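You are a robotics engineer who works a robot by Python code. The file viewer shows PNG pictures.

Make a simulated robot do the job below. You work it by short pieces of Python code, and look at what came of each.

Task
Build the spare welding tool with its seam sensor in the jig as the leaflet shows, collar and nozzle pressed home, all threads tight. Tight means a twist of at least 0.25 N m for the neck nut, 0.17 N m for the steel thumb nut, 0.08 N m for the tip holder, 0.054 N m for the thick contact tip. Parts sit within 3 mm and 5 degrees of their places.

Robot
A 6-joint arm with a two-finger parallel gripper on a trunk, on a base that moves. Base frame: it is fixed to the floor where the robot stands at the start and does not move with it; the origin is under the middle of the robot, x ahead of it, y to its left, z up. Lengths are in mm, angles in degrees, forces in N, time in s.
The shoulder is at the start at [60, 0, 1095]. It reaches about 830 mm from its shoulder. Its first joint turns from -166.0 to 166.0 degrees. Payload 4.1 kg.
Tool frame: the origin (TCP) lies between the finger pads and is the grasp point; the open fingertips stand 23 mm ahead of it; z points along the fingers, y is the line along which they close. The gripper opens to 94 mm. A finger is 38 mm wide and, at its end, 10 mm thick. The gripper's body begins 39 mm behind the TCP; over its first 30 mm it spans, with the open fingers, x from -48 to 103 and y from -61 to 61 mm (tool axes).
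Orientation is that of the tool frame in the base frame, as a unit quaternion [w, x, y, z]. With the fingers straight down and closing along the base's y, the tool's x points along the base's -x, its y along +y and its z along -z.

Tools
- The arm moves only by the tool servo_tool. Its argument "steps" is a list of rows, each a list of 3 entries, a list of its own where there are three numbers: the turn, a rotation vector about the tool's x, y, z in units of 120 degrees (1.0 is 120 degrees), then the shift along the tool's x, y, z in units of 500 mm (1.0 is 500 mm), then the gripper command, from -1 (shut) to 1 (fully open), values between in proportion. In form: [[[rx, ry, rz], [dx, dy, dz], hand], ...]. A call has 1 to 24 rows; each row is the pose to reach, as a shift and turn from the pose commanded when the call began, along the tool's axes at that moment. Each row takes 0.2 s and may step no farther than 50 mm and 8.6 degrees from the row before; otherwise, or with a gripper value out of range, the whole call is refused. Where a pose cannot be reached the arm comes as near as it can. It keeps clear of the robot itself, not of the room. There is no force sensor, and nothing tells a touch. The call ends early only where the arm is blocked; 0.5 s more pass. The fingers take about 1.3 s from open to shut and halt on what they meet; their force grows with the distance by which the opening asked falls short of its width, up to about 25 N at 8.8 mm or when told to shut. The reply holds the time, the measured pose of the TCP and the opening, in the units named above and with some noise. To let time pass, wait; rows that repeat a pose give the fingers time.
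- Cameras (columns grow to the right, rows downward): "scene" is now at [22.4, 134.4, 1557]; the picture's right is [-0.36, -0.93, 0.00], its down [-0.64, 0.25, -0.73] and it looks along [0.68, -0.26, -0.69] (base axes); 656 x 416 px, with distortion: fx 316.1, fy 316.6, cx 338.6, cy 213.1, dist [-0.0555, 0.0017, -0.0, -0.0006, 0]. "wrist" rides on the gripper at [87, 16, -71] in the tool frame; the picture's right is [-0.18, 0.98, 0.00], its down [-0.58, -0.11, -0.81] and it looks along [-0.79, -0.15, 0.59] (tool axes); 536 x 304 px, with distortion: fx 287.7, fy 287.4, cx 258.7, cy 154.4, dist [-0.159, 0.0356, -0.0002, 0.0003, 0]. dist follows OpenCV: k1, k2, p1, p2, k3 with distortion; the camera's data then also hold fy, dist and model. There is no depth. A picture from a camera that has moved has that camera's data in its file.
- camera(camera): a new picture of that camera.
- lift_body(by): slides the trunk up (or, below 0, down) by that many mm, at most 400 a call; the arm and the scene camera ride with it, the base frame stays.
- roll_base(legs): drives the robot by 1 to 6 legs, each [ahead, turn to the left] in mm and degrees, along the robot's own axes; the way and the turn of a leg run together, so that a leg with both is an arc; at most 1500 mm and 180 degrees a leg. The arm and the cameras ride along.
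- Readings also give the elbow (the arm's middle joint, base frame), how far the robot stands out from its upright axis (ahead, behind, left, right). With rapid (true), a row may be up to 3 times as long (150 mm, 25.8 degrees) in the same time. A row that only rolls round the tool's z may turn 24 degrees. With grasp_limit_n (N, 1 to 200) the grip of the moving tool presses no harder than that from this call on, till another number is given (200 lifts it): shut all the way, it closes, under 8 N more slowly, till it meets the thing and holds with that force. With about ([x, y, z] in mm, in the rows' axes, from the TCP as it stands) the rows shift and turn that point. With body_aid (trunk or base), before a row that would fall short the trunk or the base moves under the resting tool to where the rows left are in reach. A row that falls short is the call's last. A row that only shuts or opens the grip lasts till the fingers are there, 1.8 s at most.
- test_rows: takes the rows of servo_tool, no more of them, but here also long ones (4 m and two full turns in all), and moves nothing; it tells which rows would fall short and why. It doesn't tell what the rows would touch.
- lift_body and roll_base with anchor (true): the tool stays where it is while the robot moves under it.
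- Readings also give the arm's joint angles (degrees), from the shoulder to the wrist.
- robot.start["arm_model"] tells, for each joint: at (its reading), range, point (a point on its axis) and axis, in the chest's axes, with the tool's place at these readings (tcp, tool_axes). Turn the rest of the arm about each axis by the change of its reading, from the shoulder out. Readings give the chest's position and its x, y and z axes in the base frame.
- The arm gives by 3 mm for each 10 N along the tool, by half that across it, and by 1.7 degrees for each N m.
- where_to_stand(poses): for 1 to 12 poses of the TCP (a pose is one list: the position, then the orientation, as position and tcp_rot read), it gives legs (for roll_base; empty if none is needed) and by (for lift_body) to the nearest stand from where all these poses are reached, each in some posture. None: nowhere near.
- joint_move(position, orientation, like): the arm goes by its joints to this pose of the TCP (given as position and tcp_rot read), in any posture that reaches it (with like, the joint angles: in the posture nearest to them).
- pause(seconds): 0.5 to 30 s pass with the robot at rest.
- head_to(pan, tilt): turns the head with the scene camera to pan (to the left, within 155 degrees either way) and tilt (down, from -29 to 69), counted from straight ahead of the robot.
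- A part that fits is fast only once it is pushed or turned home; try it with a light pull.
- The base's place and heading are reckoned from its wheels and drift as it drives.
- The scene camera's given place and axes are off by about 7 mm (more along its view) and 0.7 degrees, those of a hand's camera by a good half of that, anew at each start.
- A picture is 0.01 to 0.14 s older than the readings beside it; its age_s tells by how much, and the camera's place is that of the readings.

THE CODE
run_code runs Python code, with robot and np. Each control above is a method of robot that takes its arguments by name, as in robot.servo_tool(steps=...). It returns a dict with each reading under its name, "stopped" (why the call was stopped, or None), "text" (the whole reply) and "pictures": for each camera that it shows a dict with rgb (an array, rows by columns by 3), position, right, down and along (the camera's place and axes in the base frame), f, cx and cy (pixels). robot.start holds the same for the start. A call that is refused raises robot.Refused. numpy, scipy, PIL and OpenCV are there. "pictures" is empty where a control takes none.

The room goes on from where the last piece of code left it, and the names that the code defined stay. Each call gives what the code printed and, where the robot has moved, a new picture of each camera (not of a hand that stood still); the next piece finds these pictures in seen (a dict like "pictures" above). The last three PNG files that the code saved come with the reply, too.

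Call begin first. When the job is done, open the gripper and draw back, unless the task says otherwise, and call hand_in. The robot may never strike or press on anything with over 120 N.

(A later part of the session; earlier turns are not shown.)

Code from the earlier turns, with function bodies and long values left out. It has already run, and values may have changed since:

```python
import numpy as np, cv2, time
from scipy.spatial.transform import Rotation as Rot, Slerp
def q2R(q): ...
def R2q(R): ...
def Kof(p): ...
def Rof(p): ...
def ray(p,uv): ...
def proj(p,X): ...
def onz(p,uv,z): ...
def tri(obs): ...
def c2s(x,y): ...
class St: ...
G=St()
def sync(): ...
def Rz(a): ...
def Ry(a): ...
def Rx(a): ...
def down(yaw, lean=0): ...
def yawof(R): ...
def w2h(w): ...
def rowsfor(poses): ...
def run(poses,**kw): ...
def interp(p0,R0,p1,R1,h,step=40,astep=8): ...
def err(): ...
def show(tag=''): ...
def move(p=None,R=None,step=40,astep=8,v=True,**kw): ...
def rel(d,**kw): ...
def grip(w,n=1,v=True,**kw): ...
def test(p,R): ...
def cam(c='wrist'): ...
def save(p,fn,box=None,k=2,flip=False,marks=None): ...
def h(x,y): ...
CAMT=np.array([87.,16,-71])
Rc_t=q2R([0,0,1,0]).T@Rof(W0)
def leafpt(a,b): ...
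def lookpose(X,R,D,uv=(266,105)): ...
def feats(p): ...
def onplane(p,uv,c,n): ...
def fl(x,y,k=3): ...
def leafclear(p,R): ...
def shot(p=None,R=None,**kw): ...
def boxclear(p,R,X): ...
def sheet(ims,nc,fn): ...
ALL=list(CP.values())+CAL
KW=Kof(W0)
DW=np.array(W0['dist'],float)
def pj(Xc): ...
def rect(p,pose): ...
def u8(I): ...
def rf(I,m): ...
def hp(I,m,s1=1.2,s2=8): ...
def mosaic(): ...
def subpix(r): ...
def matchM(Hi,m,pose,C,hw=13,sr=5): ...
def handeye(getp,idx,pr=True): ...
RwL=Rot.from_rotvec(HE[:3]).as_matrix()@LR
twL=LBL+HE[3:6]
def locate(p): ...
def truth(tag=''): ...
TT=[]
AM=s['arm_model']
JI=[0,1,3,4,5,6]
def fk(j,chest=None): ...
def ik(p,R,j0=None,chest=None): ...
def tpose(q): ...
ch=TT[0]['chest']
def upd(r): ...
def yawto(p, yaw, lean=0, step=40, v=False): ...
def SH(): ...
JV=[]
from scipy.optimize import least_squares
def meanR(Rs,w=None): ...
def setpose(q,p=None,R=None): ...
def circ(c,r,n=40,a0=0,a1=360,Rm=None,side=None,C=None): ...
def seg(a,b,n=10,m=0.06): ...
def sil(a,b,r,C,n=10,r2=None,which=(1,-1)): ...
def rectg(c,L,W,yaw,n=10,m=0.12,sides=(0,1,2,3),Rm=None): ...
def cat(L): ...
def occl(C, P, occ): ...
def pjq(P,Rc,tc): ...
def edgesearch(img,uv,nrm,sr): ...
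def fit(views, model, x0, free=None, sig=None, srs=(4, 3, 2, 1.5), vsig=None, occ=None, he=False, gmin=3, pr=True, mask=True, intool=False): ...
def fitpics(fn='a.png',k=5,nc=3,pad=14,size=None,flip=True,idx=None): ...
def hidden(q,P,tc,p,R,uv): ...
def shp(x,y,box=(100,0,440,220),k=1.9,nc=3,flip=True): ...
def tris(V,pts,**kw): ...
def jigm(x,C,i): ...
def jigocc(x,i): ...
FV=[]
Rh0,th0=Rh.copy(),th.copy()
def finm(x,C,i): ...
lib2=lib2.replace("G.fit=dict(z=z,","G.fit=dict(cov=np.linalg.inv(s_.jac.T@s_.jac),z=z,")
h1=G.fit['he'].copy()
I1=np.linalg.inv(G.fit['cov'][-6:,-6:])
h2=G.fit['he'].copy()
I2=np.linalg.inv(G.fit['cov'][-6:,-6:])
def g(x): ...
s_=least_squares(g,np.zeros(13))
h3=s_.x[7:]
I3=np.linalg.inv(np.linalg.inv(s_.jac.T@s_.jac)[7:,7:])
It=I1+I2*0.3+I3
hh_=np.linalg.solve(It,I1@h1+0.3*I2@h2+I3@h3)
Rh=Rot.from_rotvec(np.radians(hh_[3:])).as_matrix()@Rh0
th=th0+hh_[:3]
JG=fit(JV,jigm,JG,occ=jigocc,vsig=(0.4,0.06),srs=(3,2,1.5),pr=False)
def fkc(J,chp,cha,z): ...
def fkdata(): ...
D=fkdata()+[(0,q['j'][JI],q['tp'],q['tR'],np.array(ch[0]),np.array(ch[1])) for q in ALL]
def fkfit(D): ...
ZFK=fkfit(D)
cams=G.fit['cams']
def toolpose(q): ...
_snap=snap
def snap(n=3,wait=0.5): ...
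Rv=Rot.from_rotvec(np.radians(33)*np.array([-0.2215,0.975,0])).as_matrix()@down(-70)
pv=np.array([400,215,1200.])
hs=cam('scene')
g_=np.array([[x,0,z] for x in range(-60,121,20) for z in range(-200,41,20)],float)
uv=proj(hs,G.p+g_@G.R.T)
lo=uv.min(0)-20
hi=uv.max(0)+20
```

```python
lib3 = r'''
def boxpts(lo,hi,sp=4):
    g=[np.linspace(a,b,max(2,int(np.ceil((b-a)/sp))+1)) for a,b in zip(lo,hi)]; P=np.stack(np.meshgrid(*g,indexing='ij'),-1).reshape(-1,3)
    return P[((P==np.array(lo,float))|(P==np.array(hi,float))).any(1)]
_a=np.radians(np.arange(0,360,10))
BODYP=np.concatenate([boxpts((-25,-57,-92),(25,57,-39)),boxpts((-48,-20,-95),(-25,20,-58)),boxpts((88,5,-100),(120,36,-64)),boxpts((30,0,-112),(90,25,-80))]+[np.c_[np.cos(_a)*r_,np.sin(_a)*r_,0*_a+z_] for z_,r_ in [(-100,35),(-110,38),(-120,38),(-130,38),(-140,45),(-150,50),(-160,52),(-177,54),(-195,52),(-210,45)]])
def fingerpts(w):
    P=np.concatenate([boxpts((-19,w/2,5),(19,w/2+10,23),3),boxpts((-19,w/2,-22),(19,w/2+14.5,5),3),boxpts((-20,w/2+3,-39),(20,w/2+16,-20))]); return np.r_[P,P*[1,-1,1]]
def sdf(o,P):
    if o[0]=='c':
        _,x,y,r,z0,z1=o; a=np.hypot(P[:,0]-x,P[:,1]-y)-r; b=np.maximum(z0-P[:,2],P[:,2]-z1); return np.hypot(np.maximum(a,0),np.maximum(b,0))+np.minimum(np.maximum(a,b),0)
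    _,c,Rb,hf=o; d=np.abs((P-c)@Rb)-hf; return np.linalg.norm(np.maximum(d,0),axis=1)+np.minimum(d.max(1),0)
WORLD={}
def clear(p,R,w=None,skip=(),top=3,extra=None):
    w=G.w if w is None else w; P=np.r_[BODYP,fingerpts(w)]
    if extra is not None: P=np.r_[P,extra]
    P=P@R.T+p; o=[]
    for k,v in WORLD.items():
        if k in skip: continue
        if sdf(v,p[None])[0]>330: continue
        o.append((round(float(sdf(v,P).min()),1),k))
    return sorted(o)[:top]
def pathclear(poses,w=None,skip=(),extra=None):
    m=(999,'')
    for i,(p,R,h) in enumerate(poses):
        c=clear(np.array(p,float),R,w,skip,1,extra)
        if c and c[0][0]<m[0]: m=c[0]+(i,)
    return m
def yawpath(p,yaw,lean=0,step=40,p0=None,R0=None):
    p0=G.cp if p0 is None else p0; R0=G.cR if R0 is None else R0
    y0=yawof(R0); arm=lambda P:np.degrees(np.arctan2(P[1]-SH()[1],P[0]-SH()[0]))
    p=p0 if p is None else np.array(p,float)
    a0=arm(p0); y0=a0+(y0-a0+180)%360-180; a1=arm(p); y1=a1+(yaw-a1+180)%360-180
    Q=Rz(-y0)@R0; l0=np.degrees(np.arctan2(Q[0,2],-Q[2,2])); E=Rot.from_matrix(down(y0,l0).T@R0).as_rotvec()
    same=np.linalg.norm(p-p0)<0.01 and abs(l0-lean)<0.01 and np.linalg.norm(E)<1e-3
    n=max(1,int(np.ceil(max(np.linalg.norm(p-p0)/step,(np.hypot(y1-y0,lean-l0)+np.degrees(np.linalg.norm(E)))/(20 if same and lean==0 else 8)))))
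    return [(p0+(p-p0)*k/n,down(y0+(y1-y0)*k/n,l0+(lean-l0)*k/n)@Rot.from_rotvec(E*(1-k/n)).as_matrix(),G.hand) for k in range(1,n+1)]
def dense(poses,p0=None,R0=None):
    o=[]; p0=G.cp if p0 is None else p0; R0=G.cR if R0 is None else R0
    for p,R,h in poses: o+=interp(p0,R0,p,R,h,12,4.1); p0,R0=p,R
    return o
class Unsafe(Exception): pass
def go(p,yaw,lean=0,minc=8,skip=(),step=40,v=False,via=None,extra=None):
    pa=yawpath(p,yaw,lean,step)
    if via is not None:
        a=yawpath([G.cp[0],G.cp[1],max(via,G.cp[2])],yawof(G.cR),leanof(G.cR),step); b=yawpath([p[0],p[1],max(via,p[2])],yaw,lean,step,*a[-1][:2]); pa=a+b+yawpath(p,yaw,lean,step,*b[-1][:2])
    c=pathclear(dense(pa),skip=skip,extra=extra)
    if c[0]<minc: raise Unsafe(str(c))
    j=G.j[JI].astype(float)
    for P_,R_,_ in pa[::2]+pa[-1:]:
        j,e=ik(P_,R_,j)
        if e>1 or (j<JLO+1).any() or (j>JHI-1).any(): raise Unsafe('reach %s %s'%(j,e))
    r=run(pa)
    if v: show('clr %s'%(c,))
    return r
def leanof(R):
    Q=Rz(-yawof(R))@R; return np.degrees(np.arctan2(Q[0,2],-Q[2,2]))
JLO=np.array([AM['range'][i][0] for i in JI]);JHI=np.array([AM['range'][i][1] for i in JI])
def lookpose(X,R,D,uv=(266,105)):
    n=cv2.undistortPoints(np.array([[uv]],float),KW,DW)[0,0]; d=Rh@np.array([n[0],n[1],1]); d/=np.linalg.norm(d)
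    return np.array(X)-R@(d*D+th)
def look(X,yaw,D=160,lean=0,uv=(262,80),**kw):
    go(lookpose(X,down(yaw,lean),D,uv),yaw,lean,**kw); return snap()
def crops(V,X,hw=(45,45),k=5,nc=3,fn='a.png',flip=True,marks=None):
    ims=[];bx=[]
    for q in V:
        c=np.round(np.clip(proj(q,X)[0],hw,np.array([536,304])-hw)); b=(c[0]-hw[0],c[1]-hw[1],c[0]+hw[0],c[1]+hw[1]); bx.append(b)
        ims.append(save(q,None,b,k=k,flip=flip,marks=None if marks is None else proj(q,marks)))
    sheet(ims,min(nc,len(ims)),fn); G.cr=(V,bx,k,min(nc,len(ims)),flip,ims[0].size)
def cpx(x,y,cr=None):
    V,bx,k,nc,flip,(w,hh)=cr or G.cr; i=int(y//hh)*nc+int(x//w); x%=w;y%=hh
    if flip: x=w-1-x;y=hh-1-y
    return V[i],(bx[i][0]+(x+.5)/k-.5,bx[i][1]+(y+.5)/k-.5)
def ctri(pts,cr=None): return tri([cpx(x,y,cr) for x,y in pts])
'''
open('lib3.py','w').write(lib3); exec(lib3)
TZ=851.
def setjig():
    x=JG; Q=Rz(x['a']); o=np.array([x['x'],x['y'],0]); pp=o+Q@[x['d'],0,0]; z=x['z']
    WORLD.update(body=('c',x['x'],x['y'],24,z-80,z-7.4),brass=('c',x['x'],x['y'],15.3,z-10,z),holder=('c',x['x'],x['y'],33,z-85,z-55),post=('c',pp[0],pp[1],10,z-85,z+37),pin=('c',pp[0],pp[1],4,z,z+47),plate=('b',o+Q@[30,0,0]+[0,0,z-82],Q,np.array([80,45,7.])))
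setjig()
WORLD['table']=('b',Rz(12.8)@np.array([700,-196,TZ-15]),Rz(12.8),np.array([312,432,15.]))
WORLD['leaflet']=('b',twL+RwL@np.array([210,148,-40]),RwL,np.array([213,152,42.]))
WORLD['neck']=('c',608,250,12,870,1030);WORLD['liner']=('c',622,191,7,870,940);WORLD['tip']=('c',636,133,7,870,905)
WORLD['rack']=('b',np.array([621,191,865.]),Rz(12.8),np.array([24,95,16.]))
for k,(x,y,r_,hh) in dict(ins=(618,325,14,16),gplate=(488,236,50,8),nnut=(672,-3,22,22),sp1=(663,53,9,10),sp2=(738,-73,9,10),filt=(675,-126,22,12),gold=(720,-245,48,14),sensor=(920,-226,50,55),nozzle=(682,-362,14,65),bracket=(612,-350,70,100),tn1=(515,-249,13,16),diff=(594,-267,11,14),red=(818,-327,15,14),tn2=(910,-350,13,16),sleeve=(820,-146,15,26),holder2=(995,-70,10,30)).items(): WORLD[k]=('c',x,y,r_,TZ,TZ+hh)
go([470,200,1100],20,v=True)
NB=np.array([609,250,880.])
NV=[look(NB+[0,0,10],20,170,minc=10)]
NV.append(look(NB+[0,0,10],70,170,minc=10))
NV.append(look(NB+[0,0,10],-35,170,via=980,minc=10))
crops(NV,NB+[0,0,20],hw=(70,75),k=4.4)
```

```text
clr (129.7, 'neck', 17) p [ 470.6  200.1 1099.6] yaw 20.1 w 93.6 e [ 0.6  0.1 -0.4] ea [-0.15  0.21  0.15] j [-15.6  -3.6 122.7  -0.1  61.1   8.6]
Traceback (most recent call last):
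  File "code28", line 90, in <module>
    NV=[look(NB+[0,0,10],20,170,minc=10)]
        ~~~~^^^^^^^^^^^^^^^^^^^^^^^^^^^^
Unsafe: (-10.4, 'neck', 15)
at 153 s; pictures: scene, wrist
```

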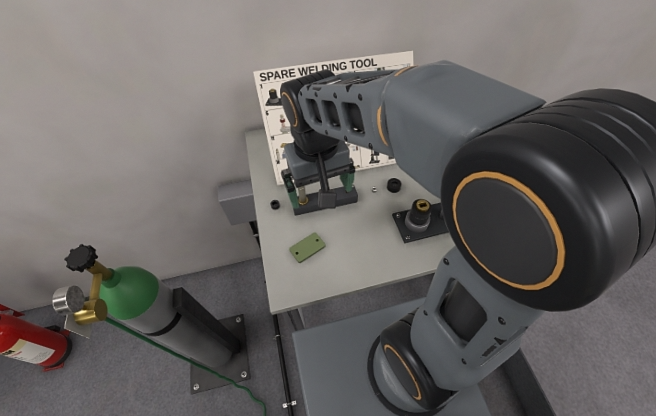

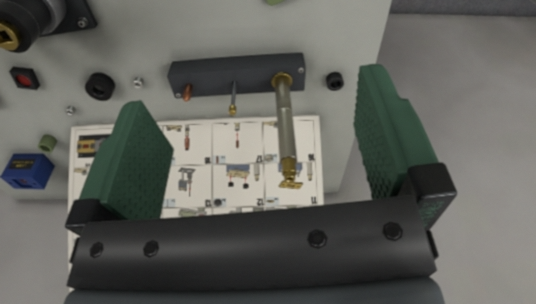

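```python
def fromdir(X,yaw,back,z,side=0): return np.array([X[0],X[1],0])+Rz(yaw)@[-back,side,0]+[0,0,z]
NV=[]
for yaw,back,z in [(20,70,925),(75,70,950),(-45,70,925)]:
    go(fromdir(NB,yaw,back,z),yaw,via=965); NV.append(snap())
crops(NV,NB+[0,0,25],hw=(60,75),k=5)
go(G.cp+[0,0,130],-45)
NT=[]
for yaw,back,z in [(-45,0,1025),(20,0,1025),(100,0,1025)]:
    go(fromdir(NB,yaw,back,z),yaw); NT.append(snap())
crops(NT,NB+[0,0,110],hw=(60,100),k=5,fn='b.png')
```

```text
Traceback (most recent call last):
  File "code29", line 5, in <module>
    go(fromdir(NB,yaw,back,z),yaw,via=965); NV.append(snap())
    ~~^^^^^^^^^^^^^^^^^^^^^^^^^^^^^^^^^^^^
Unsafe: (1.4, 'neck', 10)
at 155 s; pictures: scene, wrist
```

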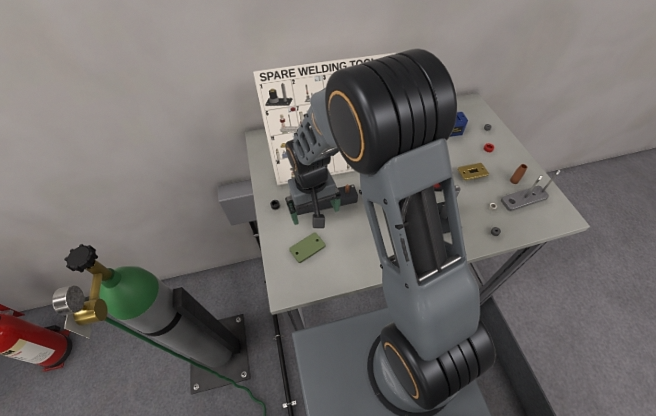

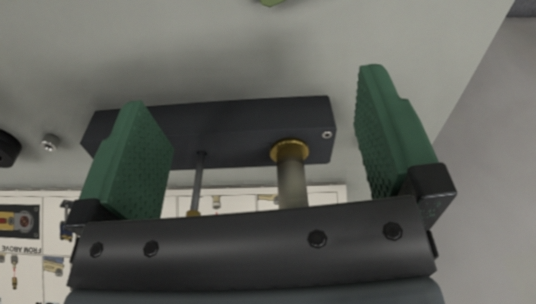

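```python
go(fromdir(NB,20,100,960),20)
go(fromdir(NB,70,90,965),70); NV.append(snap())
go(fromdir(NB,15,110,965),15)
go(fromdir(NB,-45,75,930),-45); NV.append(snap())
crops(NV,NB+[0,0,15],hw=(60,60),k=5)
go(G.cp+[0,0,120],-45)
NT=[]
for yaw,back,z in [(-45,0,1025),(20,0,1025),(100,0,1025)]:
    go(fromdir(NB,yaw,back,z),yaw); NT.append(snap())
crops(NT,NB+[0,0,110],hw=(60,100),k=5,fn='b.png')
```

```text
at 168 s; pictures: scene, wrist, a.png, b.png
```

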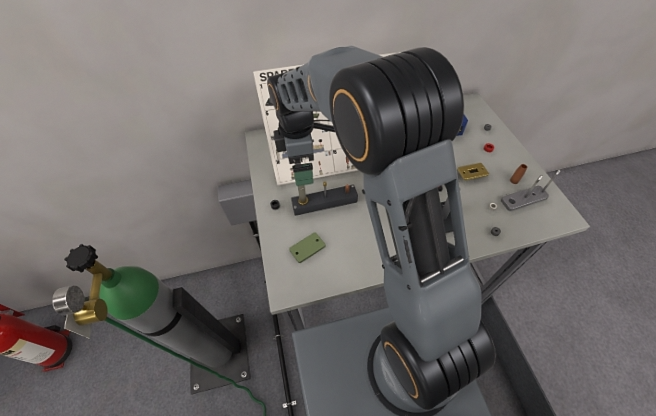

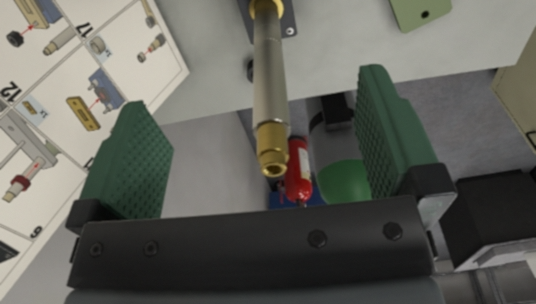

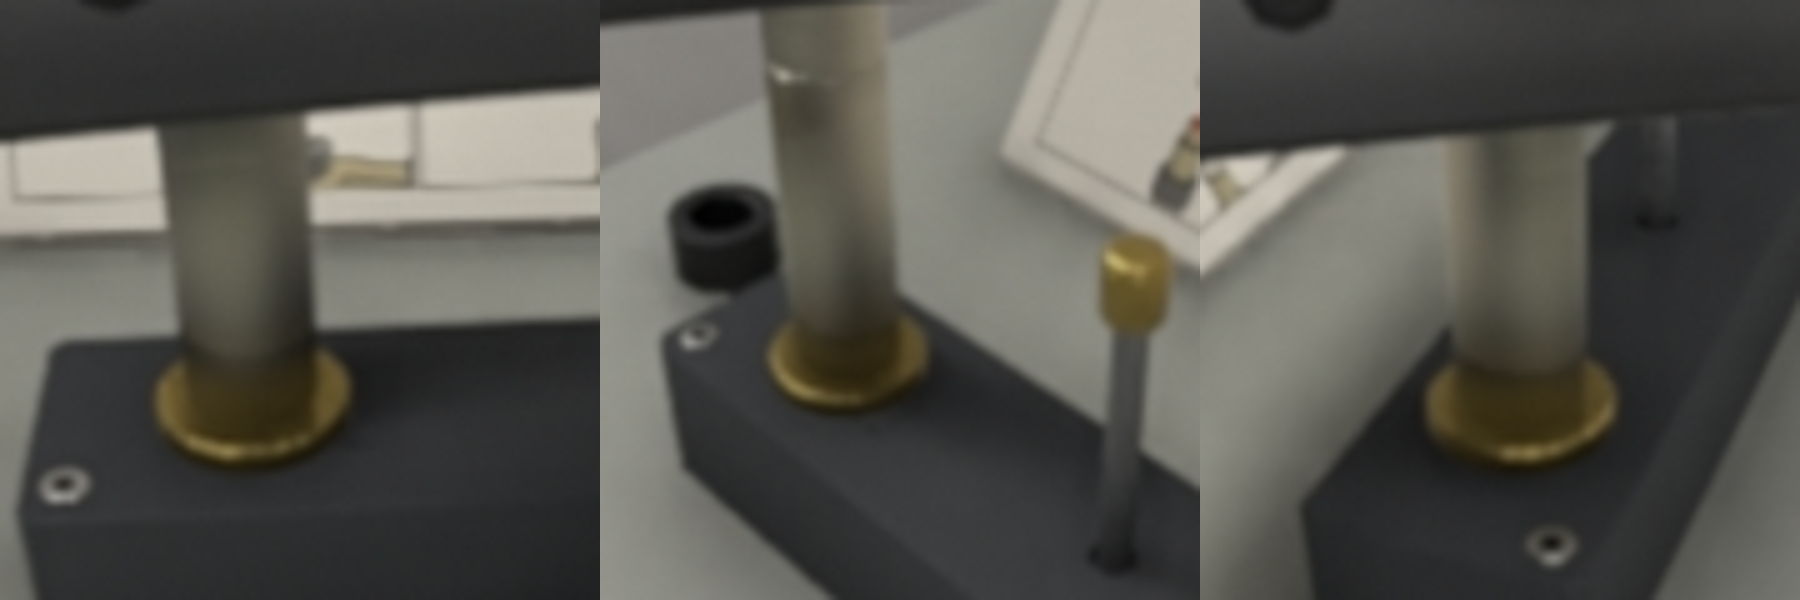

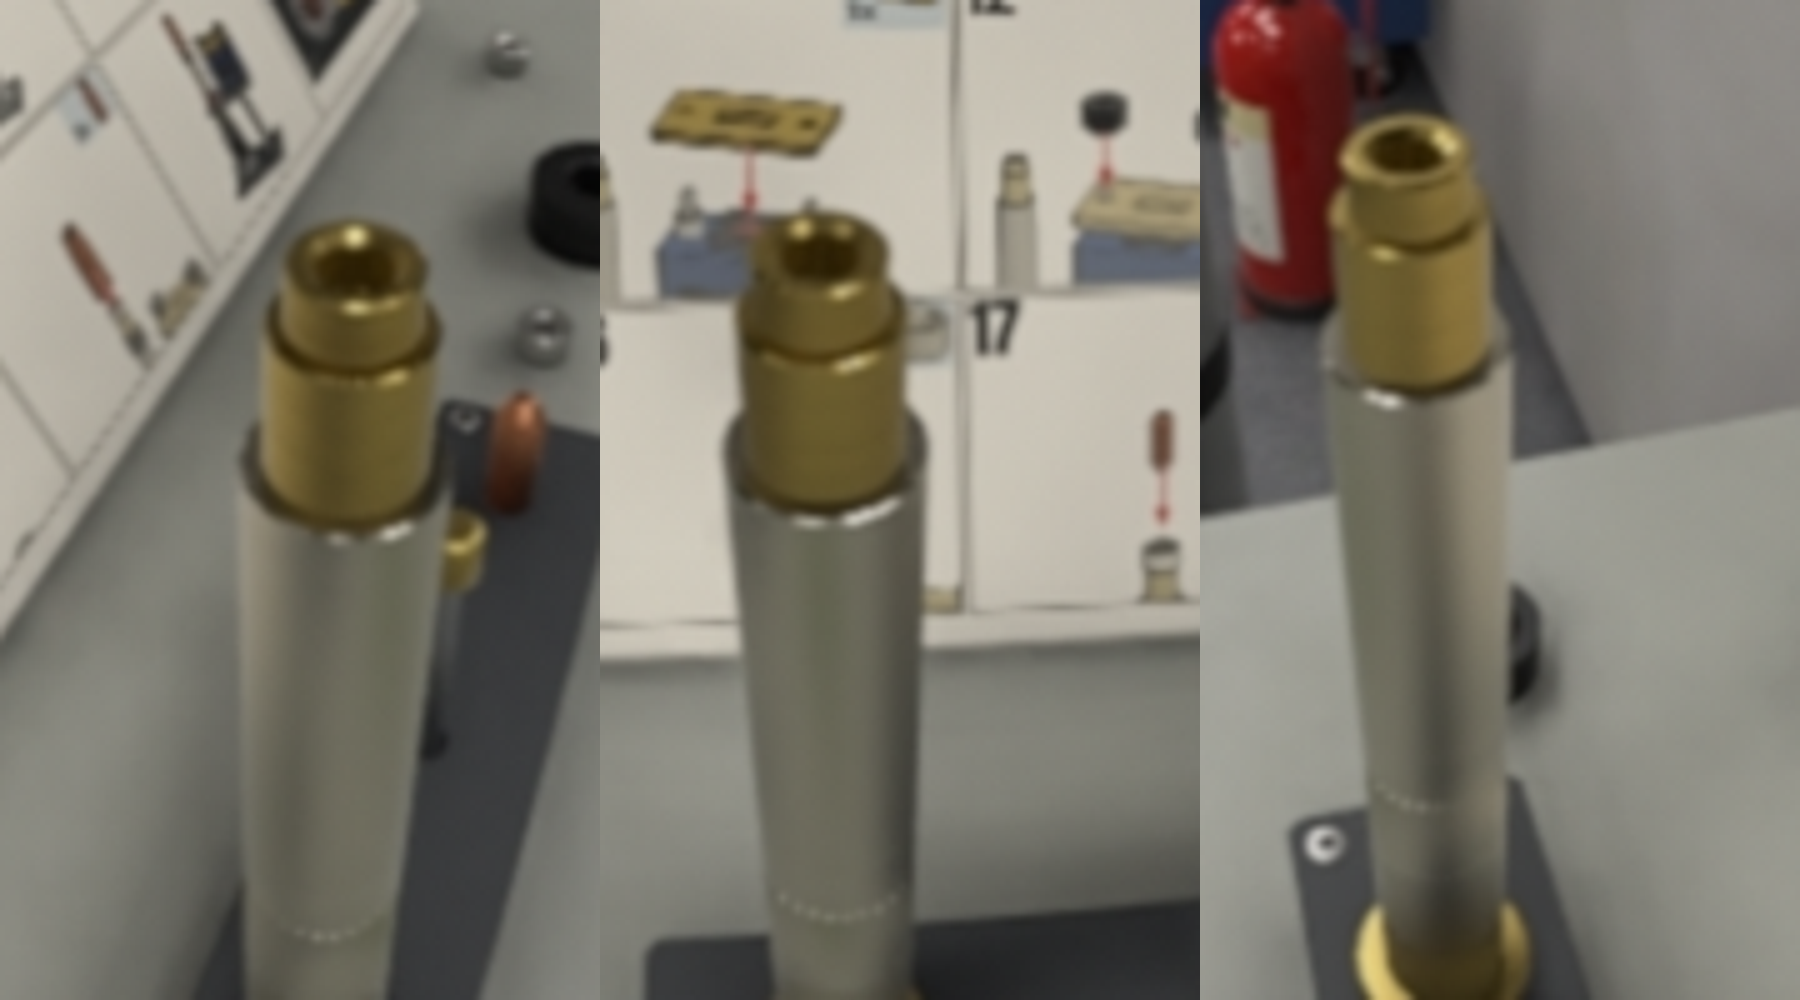

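```python
T0,e=ctri([(355,257),(820,248),(1406,150)]); print(T0,e)
print('steel top front',ctri([(345,470),(826,452),(1416,345)]))
def axR(tx,ty): return Rot.from_rotvec(np.radians([-ty,tx,0])).as_matrix()
def neckm(x,C,i):
    A=axR(x['tx'],x['ty']); o=np.array([x['x'],x['y'],x['z']]); P=lambda h:o+A[:,2]*h
    return cat([circ(P(0),x['r1']-.2,14,Rm=A,side=(100,260),C=C),sil(P(-1),P(-6),x['r1'],C,3),sil(P(-10),P(x['hs']+5),x['r2'],C,6),
      sil(P(x['hs']-2),P(-135),x['r3'],C,50),circ(P(x['hs']),x['r2']+.1,10,Rm=A,side=(-60,60),C=C),circ(P(x['h2']),x['r1']+.1,8,Rm=A,side=(-60,60),C=C),
      circ(P(x['hf']),x['rf'],12,Rm=A,side=(80,125),C=C),circ(P(x['hf']),x['rf'],12,Rm=A,side=(-125,-80),C=C),circ(P(x['hb']),x['rf'],14,Rm=A,side=(-70,70),C=C)])
NK=dict(x=T0[0],y=T0[1],z=T0[2],tx=0,ty=0,r1=5,r2=6.2,r3=8,h2=-8,hs=-24,hf=-143,hb=-145,rf=12)
NK=fit(NV+NT,neckm,NK,vsig=(0.27,0.04),srs=(4,3,2,1.5)); fitpics(k=4,nc=6)
```

```text
[ 601.56  254.64 1028.12] [0.21, 0.36, 0.37]
steel top front (array([ 601.58,  254.82, 1005.86]), [0.26, 0.31, 0.2])
x=601.65(0.16) y=254.95(0.16) z=1028.02(0.21) tx=0.02(0.05) ty=0.02(0.06) r1=5.42(0.09) r2=7.06(0.07) r3=8.95(0.03) h2=-6.79(0.20) hs=-22.29(0.16) hf=-144.15(0.34) hb=-145.06(0.30) rf=12.99(0.08) | n 646 med 0.22
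view corr [[-0.14  0.01 -0.03 -0.    0.    0.  ]
 [ 0.    0.06  0.07  0.01  0.    0.  ]
 [ 0.11  0.09 -0.07 -0.    0.01  0.  ]
 [ 0.4  -0.12 -0.26 -0.   -0.02 -0.  ]
 [-0.24 -0.2   0.18 -0.    0.    0.  ]
 [-0.12  0.16  0.12  0.    0.01 -0.  ]]
at 168 s; pictures: a.png
```

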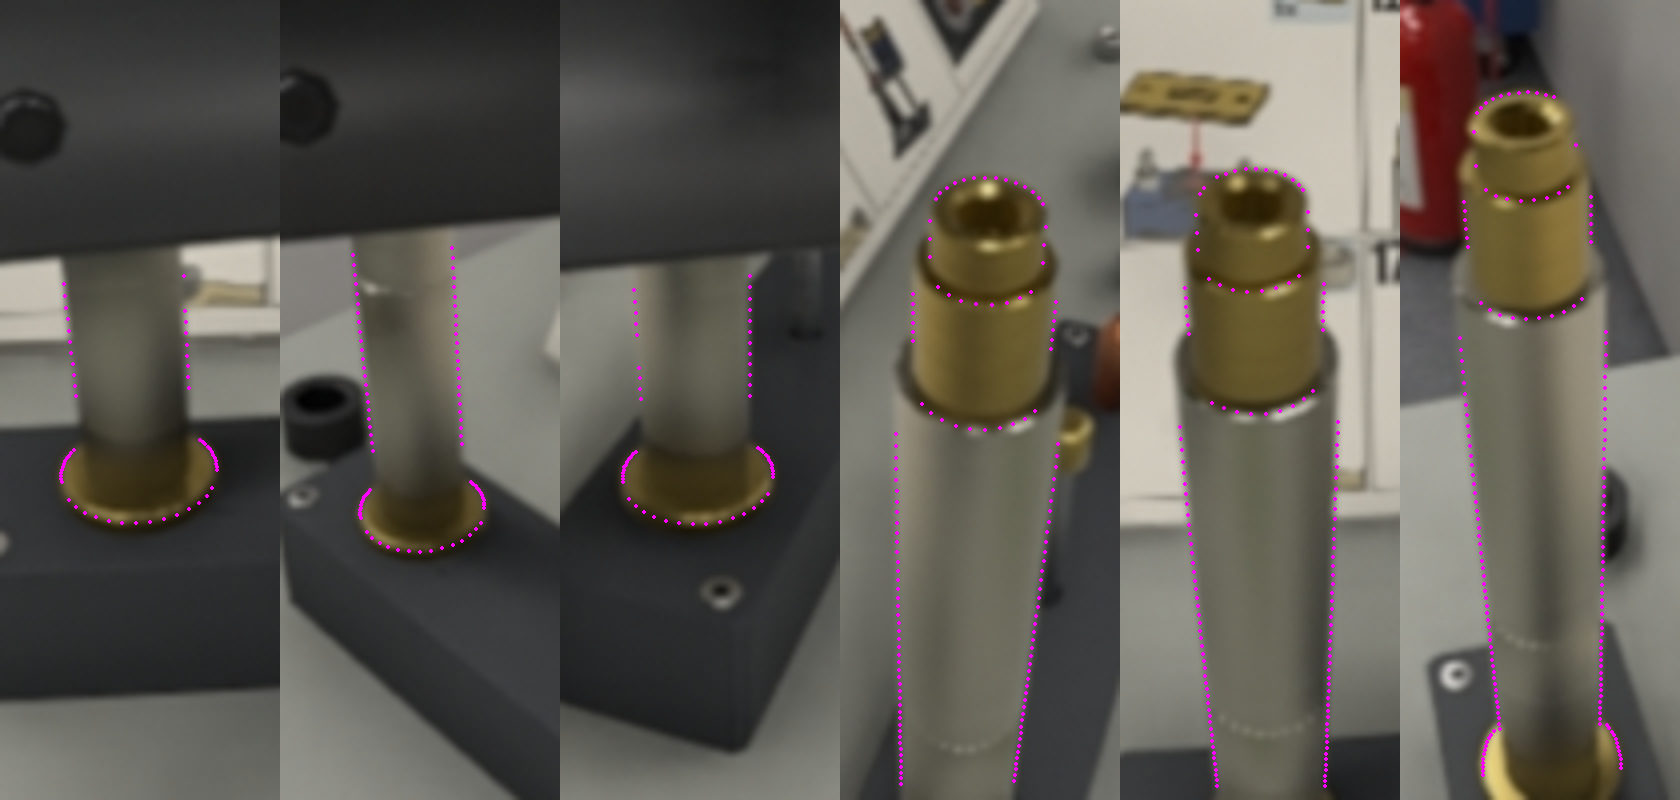

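```python
WORLD['neck']=('c',NK['x'],NK['y'],9.2,870,1028.5)
def meas():
    q=cam(); q['j']=G.j.copy(); q['chest']=(G.last['chest position'],G.last['chest axes']); q['rawpos']=np.array(q['position']); q['rawR']=Rof(q); return toolpose(q)
def merr(tag=''):
    p,R=meas(); print(tag,G.last['t'],p-G.cp,Rot.from_matrix(R@G.cR.T).as_rotvec(degrees=True)); return p,R
go(G.cp+[0,0,60],100); go([520,100,1090],12.8); merr('arrive')
for i in range(3): rel([0,0,0],v=False); merr('same')
for st in (40,10,3):
    rel([0,0,-60],v=False,step=st); merr('down %d'%st); rel([0,0,0],v=False); merr('  same'); run([(G.cp,G.cR,G.hand)]*4); merr('  same4')
    rel([0,0,60],v=False,step=st); merr('up %d'%st); rel([0,0,0],v=False); merr('  same'); run([(G.cp,G.cR,G.hand)]*4); merr('  same4')
for i in range(8): rel([0,0,-3],v=False); merr('-3')
```

```text
arrive 171.2 [-0.8  -0.93  0.13] [-0.01 -0.09 -0.34]
same 171.5 [-0.87 -0.58  0.2 ] [-0.03 -0.07 -0.21]
same 171.8 [-0.61 -0.34  0.17] [-0.03 -0.09 -0.15]
same 172.1 [-0.58 -0.31  0.15] [-0.03 -0.09 -0.1 ]
down 40 173.0 [-0.7  -0.52  0.18] [-0.1  -0.05 -0.12]
  same 173.2 [-0.48 -0.22  0.41] [-0.09 -0.08 -0.07]
  same4 174.1 [-0.53 -0.51  0.56] [-0.09 -0.09 -0.12]
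up 40 175.0 [ 0.15 -2.22 -2.81] [-0.05 -0.03 -0.14]
  same 175.3 [-0.02 -1.9  -2.28] [-0.04 -0.05 -0.1 ]
  same4 176.2 [-0.05 -1.88 -2.35] [-0.05 -0.05 -0.09]
down 10 177.8 [ 0.6  -0.64 -0.02] [-0.12 -0.03 -0.08]
  same 178.0 [ 0.52 -0.71  0.47] [-0.11 -0.09 -0.09]
  same4 178.9 [ 0.52 -0.7   0.54] [-0.11 -0.09 -0.09]
up 10 180.5 [ 0.45 -2.46 -0.16] [-0.06 -0.16 -0.11]
  same 180.8 [ 0.44 -2.41 -0.29] [-0.07 -0.15 -0.11]
  same4 181.7 [ 0.4  -2.44 -0.35] [-0.07 -0.12 -0.11]
down 3 186.0 [ 0.9  -2.66 -0.38] [-0.07 -0.11 -0.08]
  same 186.3 [ 0.85 -2.66 -0.31] [-0.07 -0.1  -0.08]
  same4 187.2 [ 0.83 -2.66 -0.26] [-0.07 -0.11 -0.08]
up 3 191.7 [ 0.4  -0.66 -0.75] [-0.08 -0.13 -0.12]
  same 192.0 [-0.28 -1.04 -0.17] [-0.06 -0.1  -0.11]
  same4 192.9 [-0.28 -1.04 -0.16] [-0.05 -0.1  -0.11]
-3 193.4 [-0.52 -1.68 -1.22] [-0.05 -0.05 -0.1 ]
-3 194.0 [ 0.87 -1.85 -1.71] [-0.07 -0.05 -0.09]
-3 194.6 [ 0.3  -1.91 -0.85] [-0.04 -0.14 -0.11]
-3 195.0 [ 0.15 -1.5  -0.23] [-0.05 -0.11 -0.09]
-3 195.6 [-0.94 -1.97 -0.03] [-0.08 -0.02 -0.12]
-3 196.2 [ 0.34 -2.02 -0.03] [-0.06 -0.06 -0.09]
-3 196.8 [ 0.14 -1.9  -0.43] [-0.05 -0.07 -0.07]
-3 197.3 [ 0.24 -1.71 -0.8 ] [-0.07 -0.03 -0.13]
at 197 s; pictures: scene, wrist
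```

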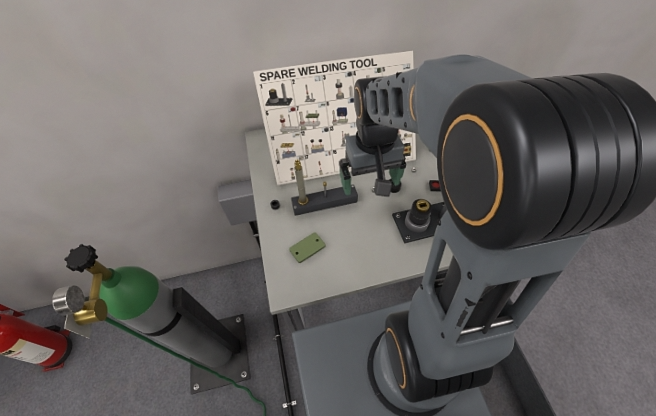

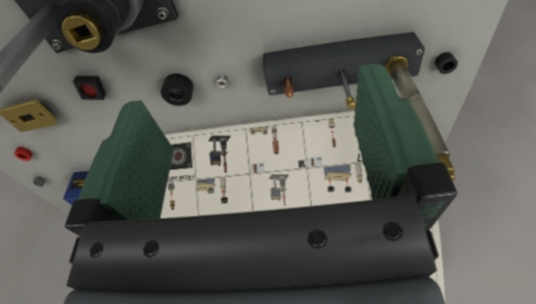

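```python
import io,contextlib
go([670,50,1030],22,v=True)
TT=[]; rng=np.random.default_rng(1); c0=G.cp.copy(); t0=time.time()
with contextlib.redirect_stdout(io.StringIO()):
    for i in range(60):
        move(c0+rng.uniform(-3,3,3),v=False); upd(robot.pause(seconds=0.5)); truth()
print(time.time()-t0)
TP=np.array([tpose(q)[0] for q in TT]); CPs=np.array([q['cp'] for q in TT]); ch=TT[0]['chest']
JT=np.array([ik(*tpose(q),q['j'][JI],ch)[0] for q in TT]); JCm=np.array([ik(q['cp'],q['cR'],q['j'][JI],ch)[0] for q in TT])
print('err std',(TP-CPs).std(0),'joint',(JT-JCm).std(0))
def per(v,lo,hi):
    ps=np.linspace(lo,hi,600); a=np.abs(np.exp(2j*np.pi*v[None]/ps[:,None]).mean(1)); return round(ps[a.argmax()],3),round(a.max(),2)
for k in range(3): print('cart',k,per(TP[:,k],.3,2.5))
for k in range(6): print('joint',k,per(JT[:,k],.04,.3))
for i in range(30): print(CPs[i]-c0,TP[i]-c0,(TP-CPs)[i],(JT-JCm)[i],TT[i]['tp']-TP[i])
```

```text
clr (97.7, 'liner', 9) p [ 671.7   45.3 1032.8] yaw 21.9 w 93.6 e [ 1.7 -4.7  2.8] ea [ 0.07  0.25 -0.1 ] j [ 12.9  28.7  92.3   0.2  59.3 -21.7]
150.959707736969
err std [0.62 0.68 0.66] joint [0.08 0.11 0.17 0.01 0.12 0.08]
cart 0 (np.float64(0.91), np.float64(0.32))
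cart 1 (np.float64(0.52), np.float64(0.28))
cart 2 (np.float64(2.5), np.float64(0.23))
joint 0 (np.float64(0.145), np.float64(0.23))
joint 1 (np.float64(0.056), np.float64(0.29))
joint 2 (np.float64(0.046), np.float64(0.27))
joint 3 (np.float64(0.3), np.float64(0.98))
joint 4 (np.float64(0.051), np.float64(0.25))
joint 5 (np.float64(0.058), np.float64(0.23))
[ 0.07  2.7  -2.14] [ 1.91  0.23 -1.38] [ 1.84 -2.47  0.75] [ 0.32  0.37 -0.74  0.09  0.62 -0.17] [0.69 0.17 0.28]
[ 2.69 -1.13 -0.46] [ 3.82 -2.87 -0.19] [ 1.13 -1.75  0.27] [ 0.23  0.32 -0.56  0.08  0.53 -0.08] [-0.62 -0.13 -0.01]
[ 1.97 -0.54  0.3 ] [ 2.97 -2.93  0.43] [ 1.01 -2.39  0.13] [ 0.31  0.29 -0.49  0.1   0.46 -0.18] [ 0.33 -0.07  0.47]
[-2.83  1.52  0.23] [-2.72 -1.28  0.1 ] [ 0.12 -2.81 -0.13] [ 0.36  0.15 -0.22  0.1   0.32 -0.22] [-0.38 -0.32  0.  ]
[-1.02  1.73 -1.18] [-0.68 -0.32 -2.04] [ 0.35 -2.05 -0.86] [ 0.27  0.26 -0.24  0.09  0.25 -0.13] [ 0.28 -0.58  0.94]
[-0.28 -2.2  -0.58] [ 0.26 -4.34 -2.13] [ 0.54 -2.14 -1.54] [ 0.28  0.35 -0.27  0.09  0.18 -0.15] [ 0.74 -0.96  0.63]
[-1.78 -1.43  1.5 ] [-0.74 -2.8   0.18] [ 1.04 -1.38 -1.32] [ 0.19  0.41 -0.4   0.1   0.24 -0.06] [-0.66 -0.3   0.62]
[-1.32 -0.09  2.88] [-0.75 -1.8   1.42] [ 0.57 -1.71 -1.46] [ 0.23  0.33 -0.25  0.1   0.16 -0.1 ] [-0.25 -0.3   1.38]
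[2.77 1.35 0.25] [ 3.33  1.12 -1.57] [ 0.56 -0.23 -1.82] [ 0.06  0.38 -0.26  0.09  0.16  0.08] [ 0.17 -0.82  0.87]
[-1.34 -2.04  2.82] [ 0.2  -1.75  1.2 ] [ 1.54  0.29 -1.62] [ 0.    0.51 -0.51  0.11  0.24  0.14] [ 0.1  -0.55 -0.5 ]
[ 0.1  -2.3   0.74] [ 1.15 -2.76 -0.81] [ 1.06 -0.45 -1.56] [ 0.08  0.44 -0.41  0.09  0.24  0.06] [-0.15 -1.54  0.61]
[1.66 0.68 2.5 ] [ 2.87 -0.36  0.73] [ 1.21 -1.04 -1.77] [ 0.16  0.47 -0.42  0.11  0.21 -0.03] [0.63 0.06 0.47]
[-2.76  0.17 -0.24] [-2.02 -1.2  -1.13] [ 0.74 -1.37 -0.89] [ 0.19  0.32 -0.34  0.09  0.28 -0.04] [-0.18 -0.4   0.03]
[-2.63  0.85  2.12] [-1.97 -0.16  0.75] [ 0.65 -1.01 -1.36] [ 0.15  0.34 -0.28  0.09  0.18  0.  ] [-0.43 -0.34  0.95]
[ 0.56 -1.44  2.04] [ 1.96 -2.29  0.63] [ 1.4  -0.85 -1.41] [ 0.13  0.48 -0.5   0.1   0.27  0.01] [ 0.54 -0.01  0.47]
[0.06 0.07 1.52] [ 1.04 -0.21  0.56] [ 0.98 -0.27 -0.96] [ 0.06  0.36 -0.4   0.1   0.27  0.08] [-0.14 -0.09  0.34]
[-2.11  1.92  1.1 ] [-1.57  1.53  0.45] [ 0.54 -0.39 -0.65] [ 0.08  0.26 -0.29  0.09  0.26  0.07] [-0.03 -1.63 -0.05]
[ 1.72 -1.85  1.81] [ 2.1  -2.42  1.15] [ 0.37 -0.57 -0.67] [ 0.1   0.25 -0.27  0.11  0.27  0.02] [-0.8  -0.98  1.45]
[-1.85 -2.51  2.13] [-1.34 -2.18  1.37] [ 0.51  0.33 -0.76] [-0.01  0.27 -0.29  0.1   0.26  0.15] [ 2.04 -0.82  0.03]
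[ 2.17  2.26 -0.17] [ 2.94  2.77 -1.31] [ 0.77  0.51 -1.14] [-0.03  0.35 -0.34  0.1   0.24  0.16] [-0.54  0.43  1.41]
[-1.36 -2.96  0.87] [-1.4  -3.63  0.94] [-0.04 -0.67  0.06] [ 0.11  0.11 -0.19  0.1   0.33  0.02] [ 0.4  -0.07  1.06]
[ 1.32  2.01 -1.31] [ 1.82  1.37 -0.7 ] [ 0.5  -0.64  0.61] [ 0.11  0.17 -0.38  0.1   0.47  0.02] [ 0.28 -0.67  0.5 ]
[-1.71  0.84  1.83] [-2.12 -0.89  0.74] [-0.41 -1.73 -1.09] [ 0.24  0.14 -0.02  0.1   0.13 -0.1 ] [ 0.52 -0.81 -0.54]
[ 2.78 -2.1  -0.11] [ 2.86 -3.49 -0.9 ] [ 0.08 -1.39 -0.79] [ 0.19  0.22 -0.2   0.09  0.26 -0.06] [-0.36 -0.71  0.5 ]
[ 2.37 -0.46  0.54] [ 1.87 -2.45 -1.01] [-0.5  -1.98 -1.55] [ 0.26  0.17  0.02  0.11  0.07 -0.14] [ 0.03 -0.15  0.71]
[-2.85  1.04  2.51] [-3.04 -0.23  1.02] [-0.18 -1.27 -1.49] [ 0.18  0.21 -0.05  0.09  0.08 -0.04] [-0.46  0.43 -0.02]
[1.96 2.31 0.96] [ 0.98  1.13 -0.7 ] [-0.98 -1.18 -1.66] [ 0.17  0.09  0.17  0.11 -0.02 -0.03] [-1.38 -0.63  0.3 ]
[-1.53  1.61 -1.73] [-1.07  0.27 -2.6 ] [ 0.46 -1.34 -0.87] [ 0.19  0.27 -0.27  0.09  0.25 -0.03] [-0.13  0.33  1.2 ]
[ 1.99 -2.62  1.95] [ 2.61 -3.58  1.54] [ 0.63 -0.96 -0.42] [ 0.14  0.27 -0.34  0.08  0.33  0.02] [-0.01 -0.42  0.76]
[-2.01 -0.75 -1.1 ] [-2.3  -2.06 -1.74] [-0.28 -1.31 -0.64] [ 0.18  0.13 -0.08  0.09  0.2  -0.02] [1.3  0.76 0.34]
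at 261 s; pictures: scene, wrist
```

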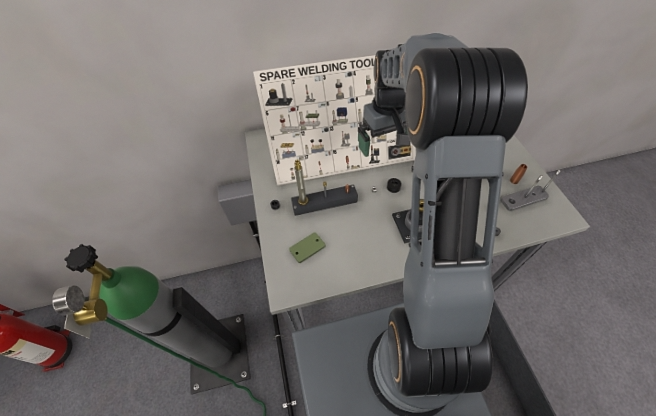

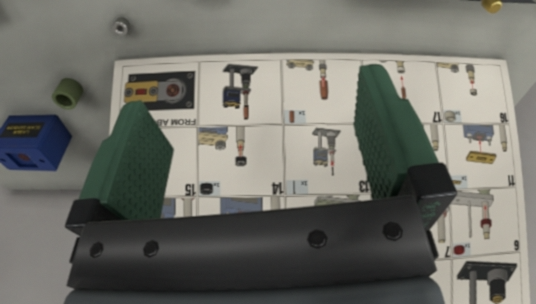

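```python
lib4 = r'''
def fine(p,R=None,tol=0.45,n=10,atol=0.15,v=True,axes=(1,1,1),pt=None):
    # pt: a point in tool axes that is to come to p
    p=np.array(p,float); R=G.cR.copy() if R is None else R; pt=np.zeros(3) if pt is None else np.array(pt,float); axes=np.array(axes)
    for i in range(n+1):
        run([(G.cp,G.cR,G.hand)]*2); m,Rm=meas(); e=(p-m-Rm@pt)*axes; a=Rot.from_matrix(R@Rm.T).as_rotvec(degrees=True)
        if (np.abs(e).max()<tol and np.abs(a).max()<atol) or i==n: break
        if np.abs(e).max()>8 or np.abs(a).max()>3: raise Unsafe('fine: far off %s %s'%(e,a))
        a=a*(np.abs(a)>atol*.6); Q=Rot.from_rotvec(a,degrees=True).as_matrix(); e=e-((Q@Rm-Rm)@pt)*axes
        move(G.cp+e*np.where(np.abs(e)>tol*.8,0.9,0),Q@G.cR,v=False)
    if v: print('fine',i,'e',-e,'a',-a)
    return m,Rm
'''
open('lib4.py','w').write(lib4); exec(lib4)
grip(34,v=False)
go([640,60,1090],12.8,-12); NP=np.array([NK['x'],NK['y'],997.])
go(NP+[0,0,70],12.8,-12)
fine(NP+[0,0,70],down(12.8,-12))
go(G.cp-[0,0,70],12.8,-12,minc=4,step=15,v=True)
fine(NP,down(12.8,-12))
q=snap(); save(q,'a.png',k=3)
```

```text
fine 1 e [-0.   -0.35  0.31] a [-0.09  0.04  0.01]
clr (6.1, 'neck', 2) p [603.  255.6 997.5] yaw 12.8 w 33.6 e [ 1.72 -0.72 -0.  ] ea [-0.17  0.11  0.03] j [-12.7  34.7  89.8   2.8  67.4  11.7]
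fine 5 e [-0.01  0.04  0.27] a [-0.13  0.06  0.06]
at 274 s; pictures: scene, wrist, a.png
```

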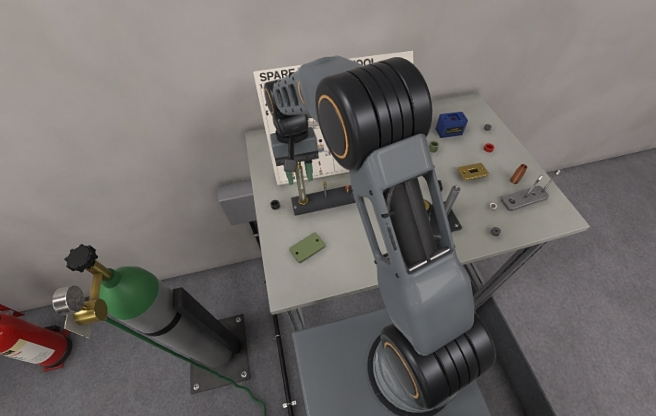

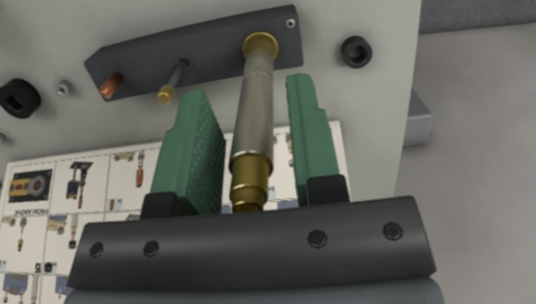

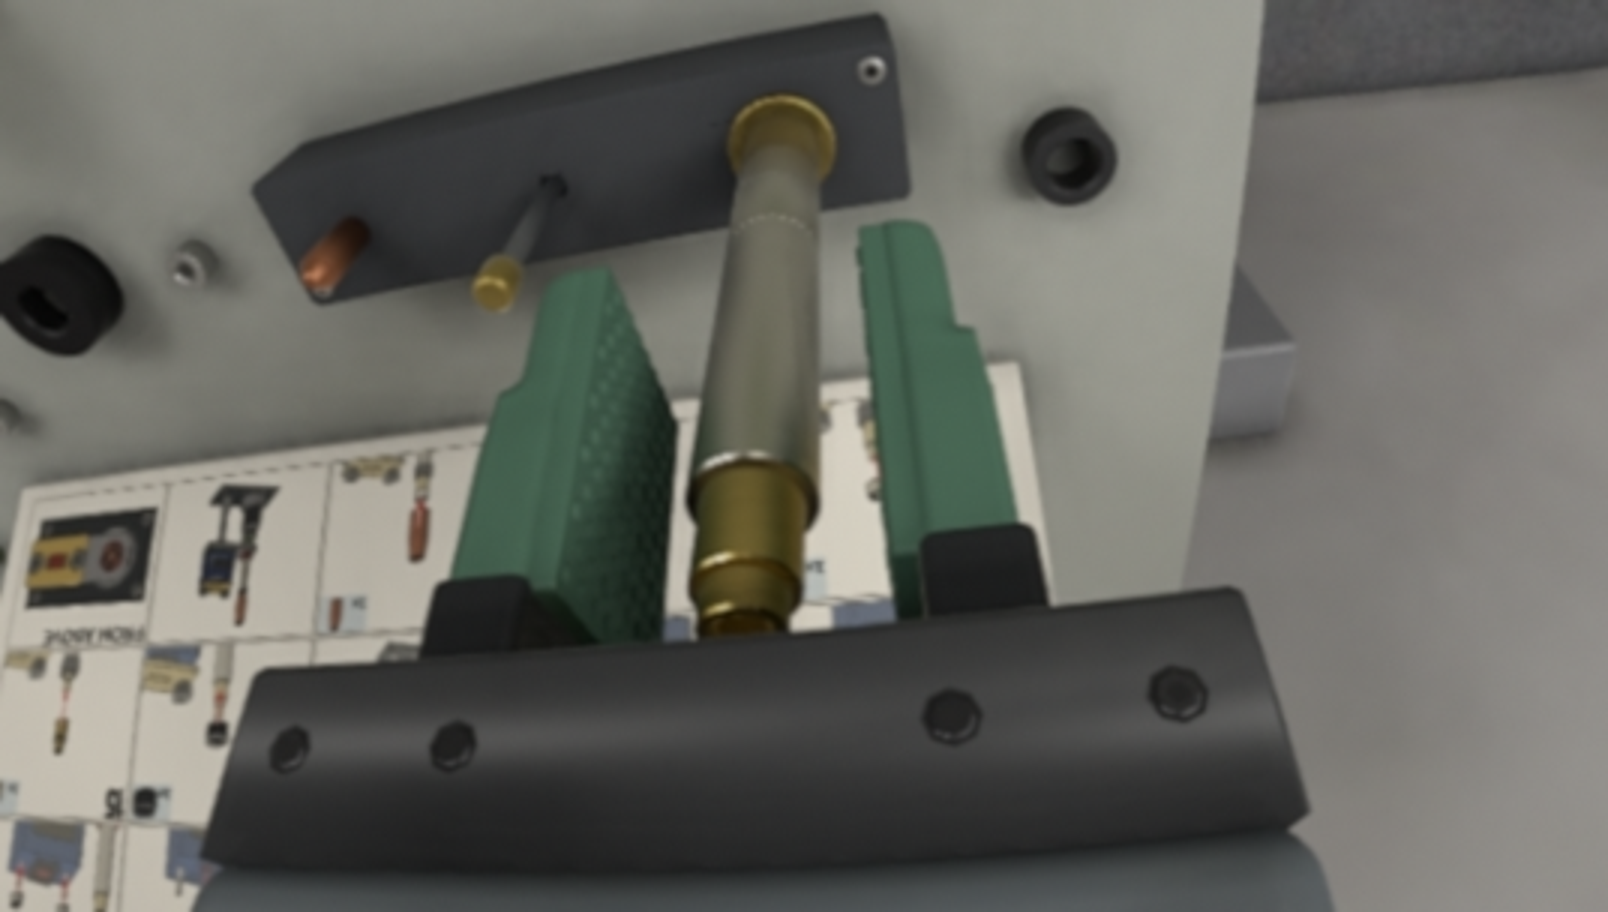

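```python
fit([q],neckm,NK,free=['x','y'],srs=(2,1.5)); print(q['P'])
grip(22,v=False); grip(0,grasp_limit_n=200)
q1=snap(); fit([q1],neckm,NK,free=['x','y','tx','ty'],srs=(2,1.5)); print(q1['P'])
for i in range(4): rel([0,0,8],step=4)
rel([0,0,30],step=10)
q2=snap(); save(q2,'a.png',(170,0,370,215),k=5)
```

```text
x=601.83(0.07) y=255.02(0.03) | n 168 med 0.16
[601.64 255.01 997.25]
grip p [600.  254.9 997.4] yaw 12.2 w 17.6 e [-1.08 -0.4   0.22] ea [-0.22  0.11 -0.35] j [-12.8  34.5  90.2   3.   67.1  12.2]
x=600.94(0.10) y=254.78(0.07) tx=-0.12(0.07) ty=0.18(0.05) | n 123 med 0.20
[601.18 254.56 996.73]
 p [ 602.6  255.  1004.3] yaw 12.2 w 17.6 e [ 1.52 -0.3  -0.88] ea [-0.22  0.11 -0.35] j [-12.7  33.9  89.7   2.9  68.2  12.2]
 p [ 600.2  254.4 1012.4] yaw 12.4 w 17.6 e [-0.88 -0.9  -0.78] ea [-0.32  0.1  -0.22] j [-12.7  33.2  89.4   2.9  69.2  12.3]
 p [ 602.8  254.7 1019.1] yaw 12.4 w 17.6 e [ 1.72 -0.6  -2.08] ea [-0.32  0.1  -0.22] j [-12.6  32.7  88.8   2.8  70.3  12.2]
 p [ 603.3  255.5 1028.6] yaw 12.2 w 17.6 e [ 2.22  0.2  -0.58] ea [-0.22  0.11 -0.35] j [-12.7  32.2  88.2   2.8  71.4  12.4]
 p [ 601.4  254.7 1058.3] yaw 12.4 w 17.6 e [ 0.32 -0.6  -0.88] ea [-0.32  0.1  -0.22] j [-12.6  29.8  86.4   2.7  75.6  12.5]
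at 281 s; pictures: scene, wrist, a.png
```

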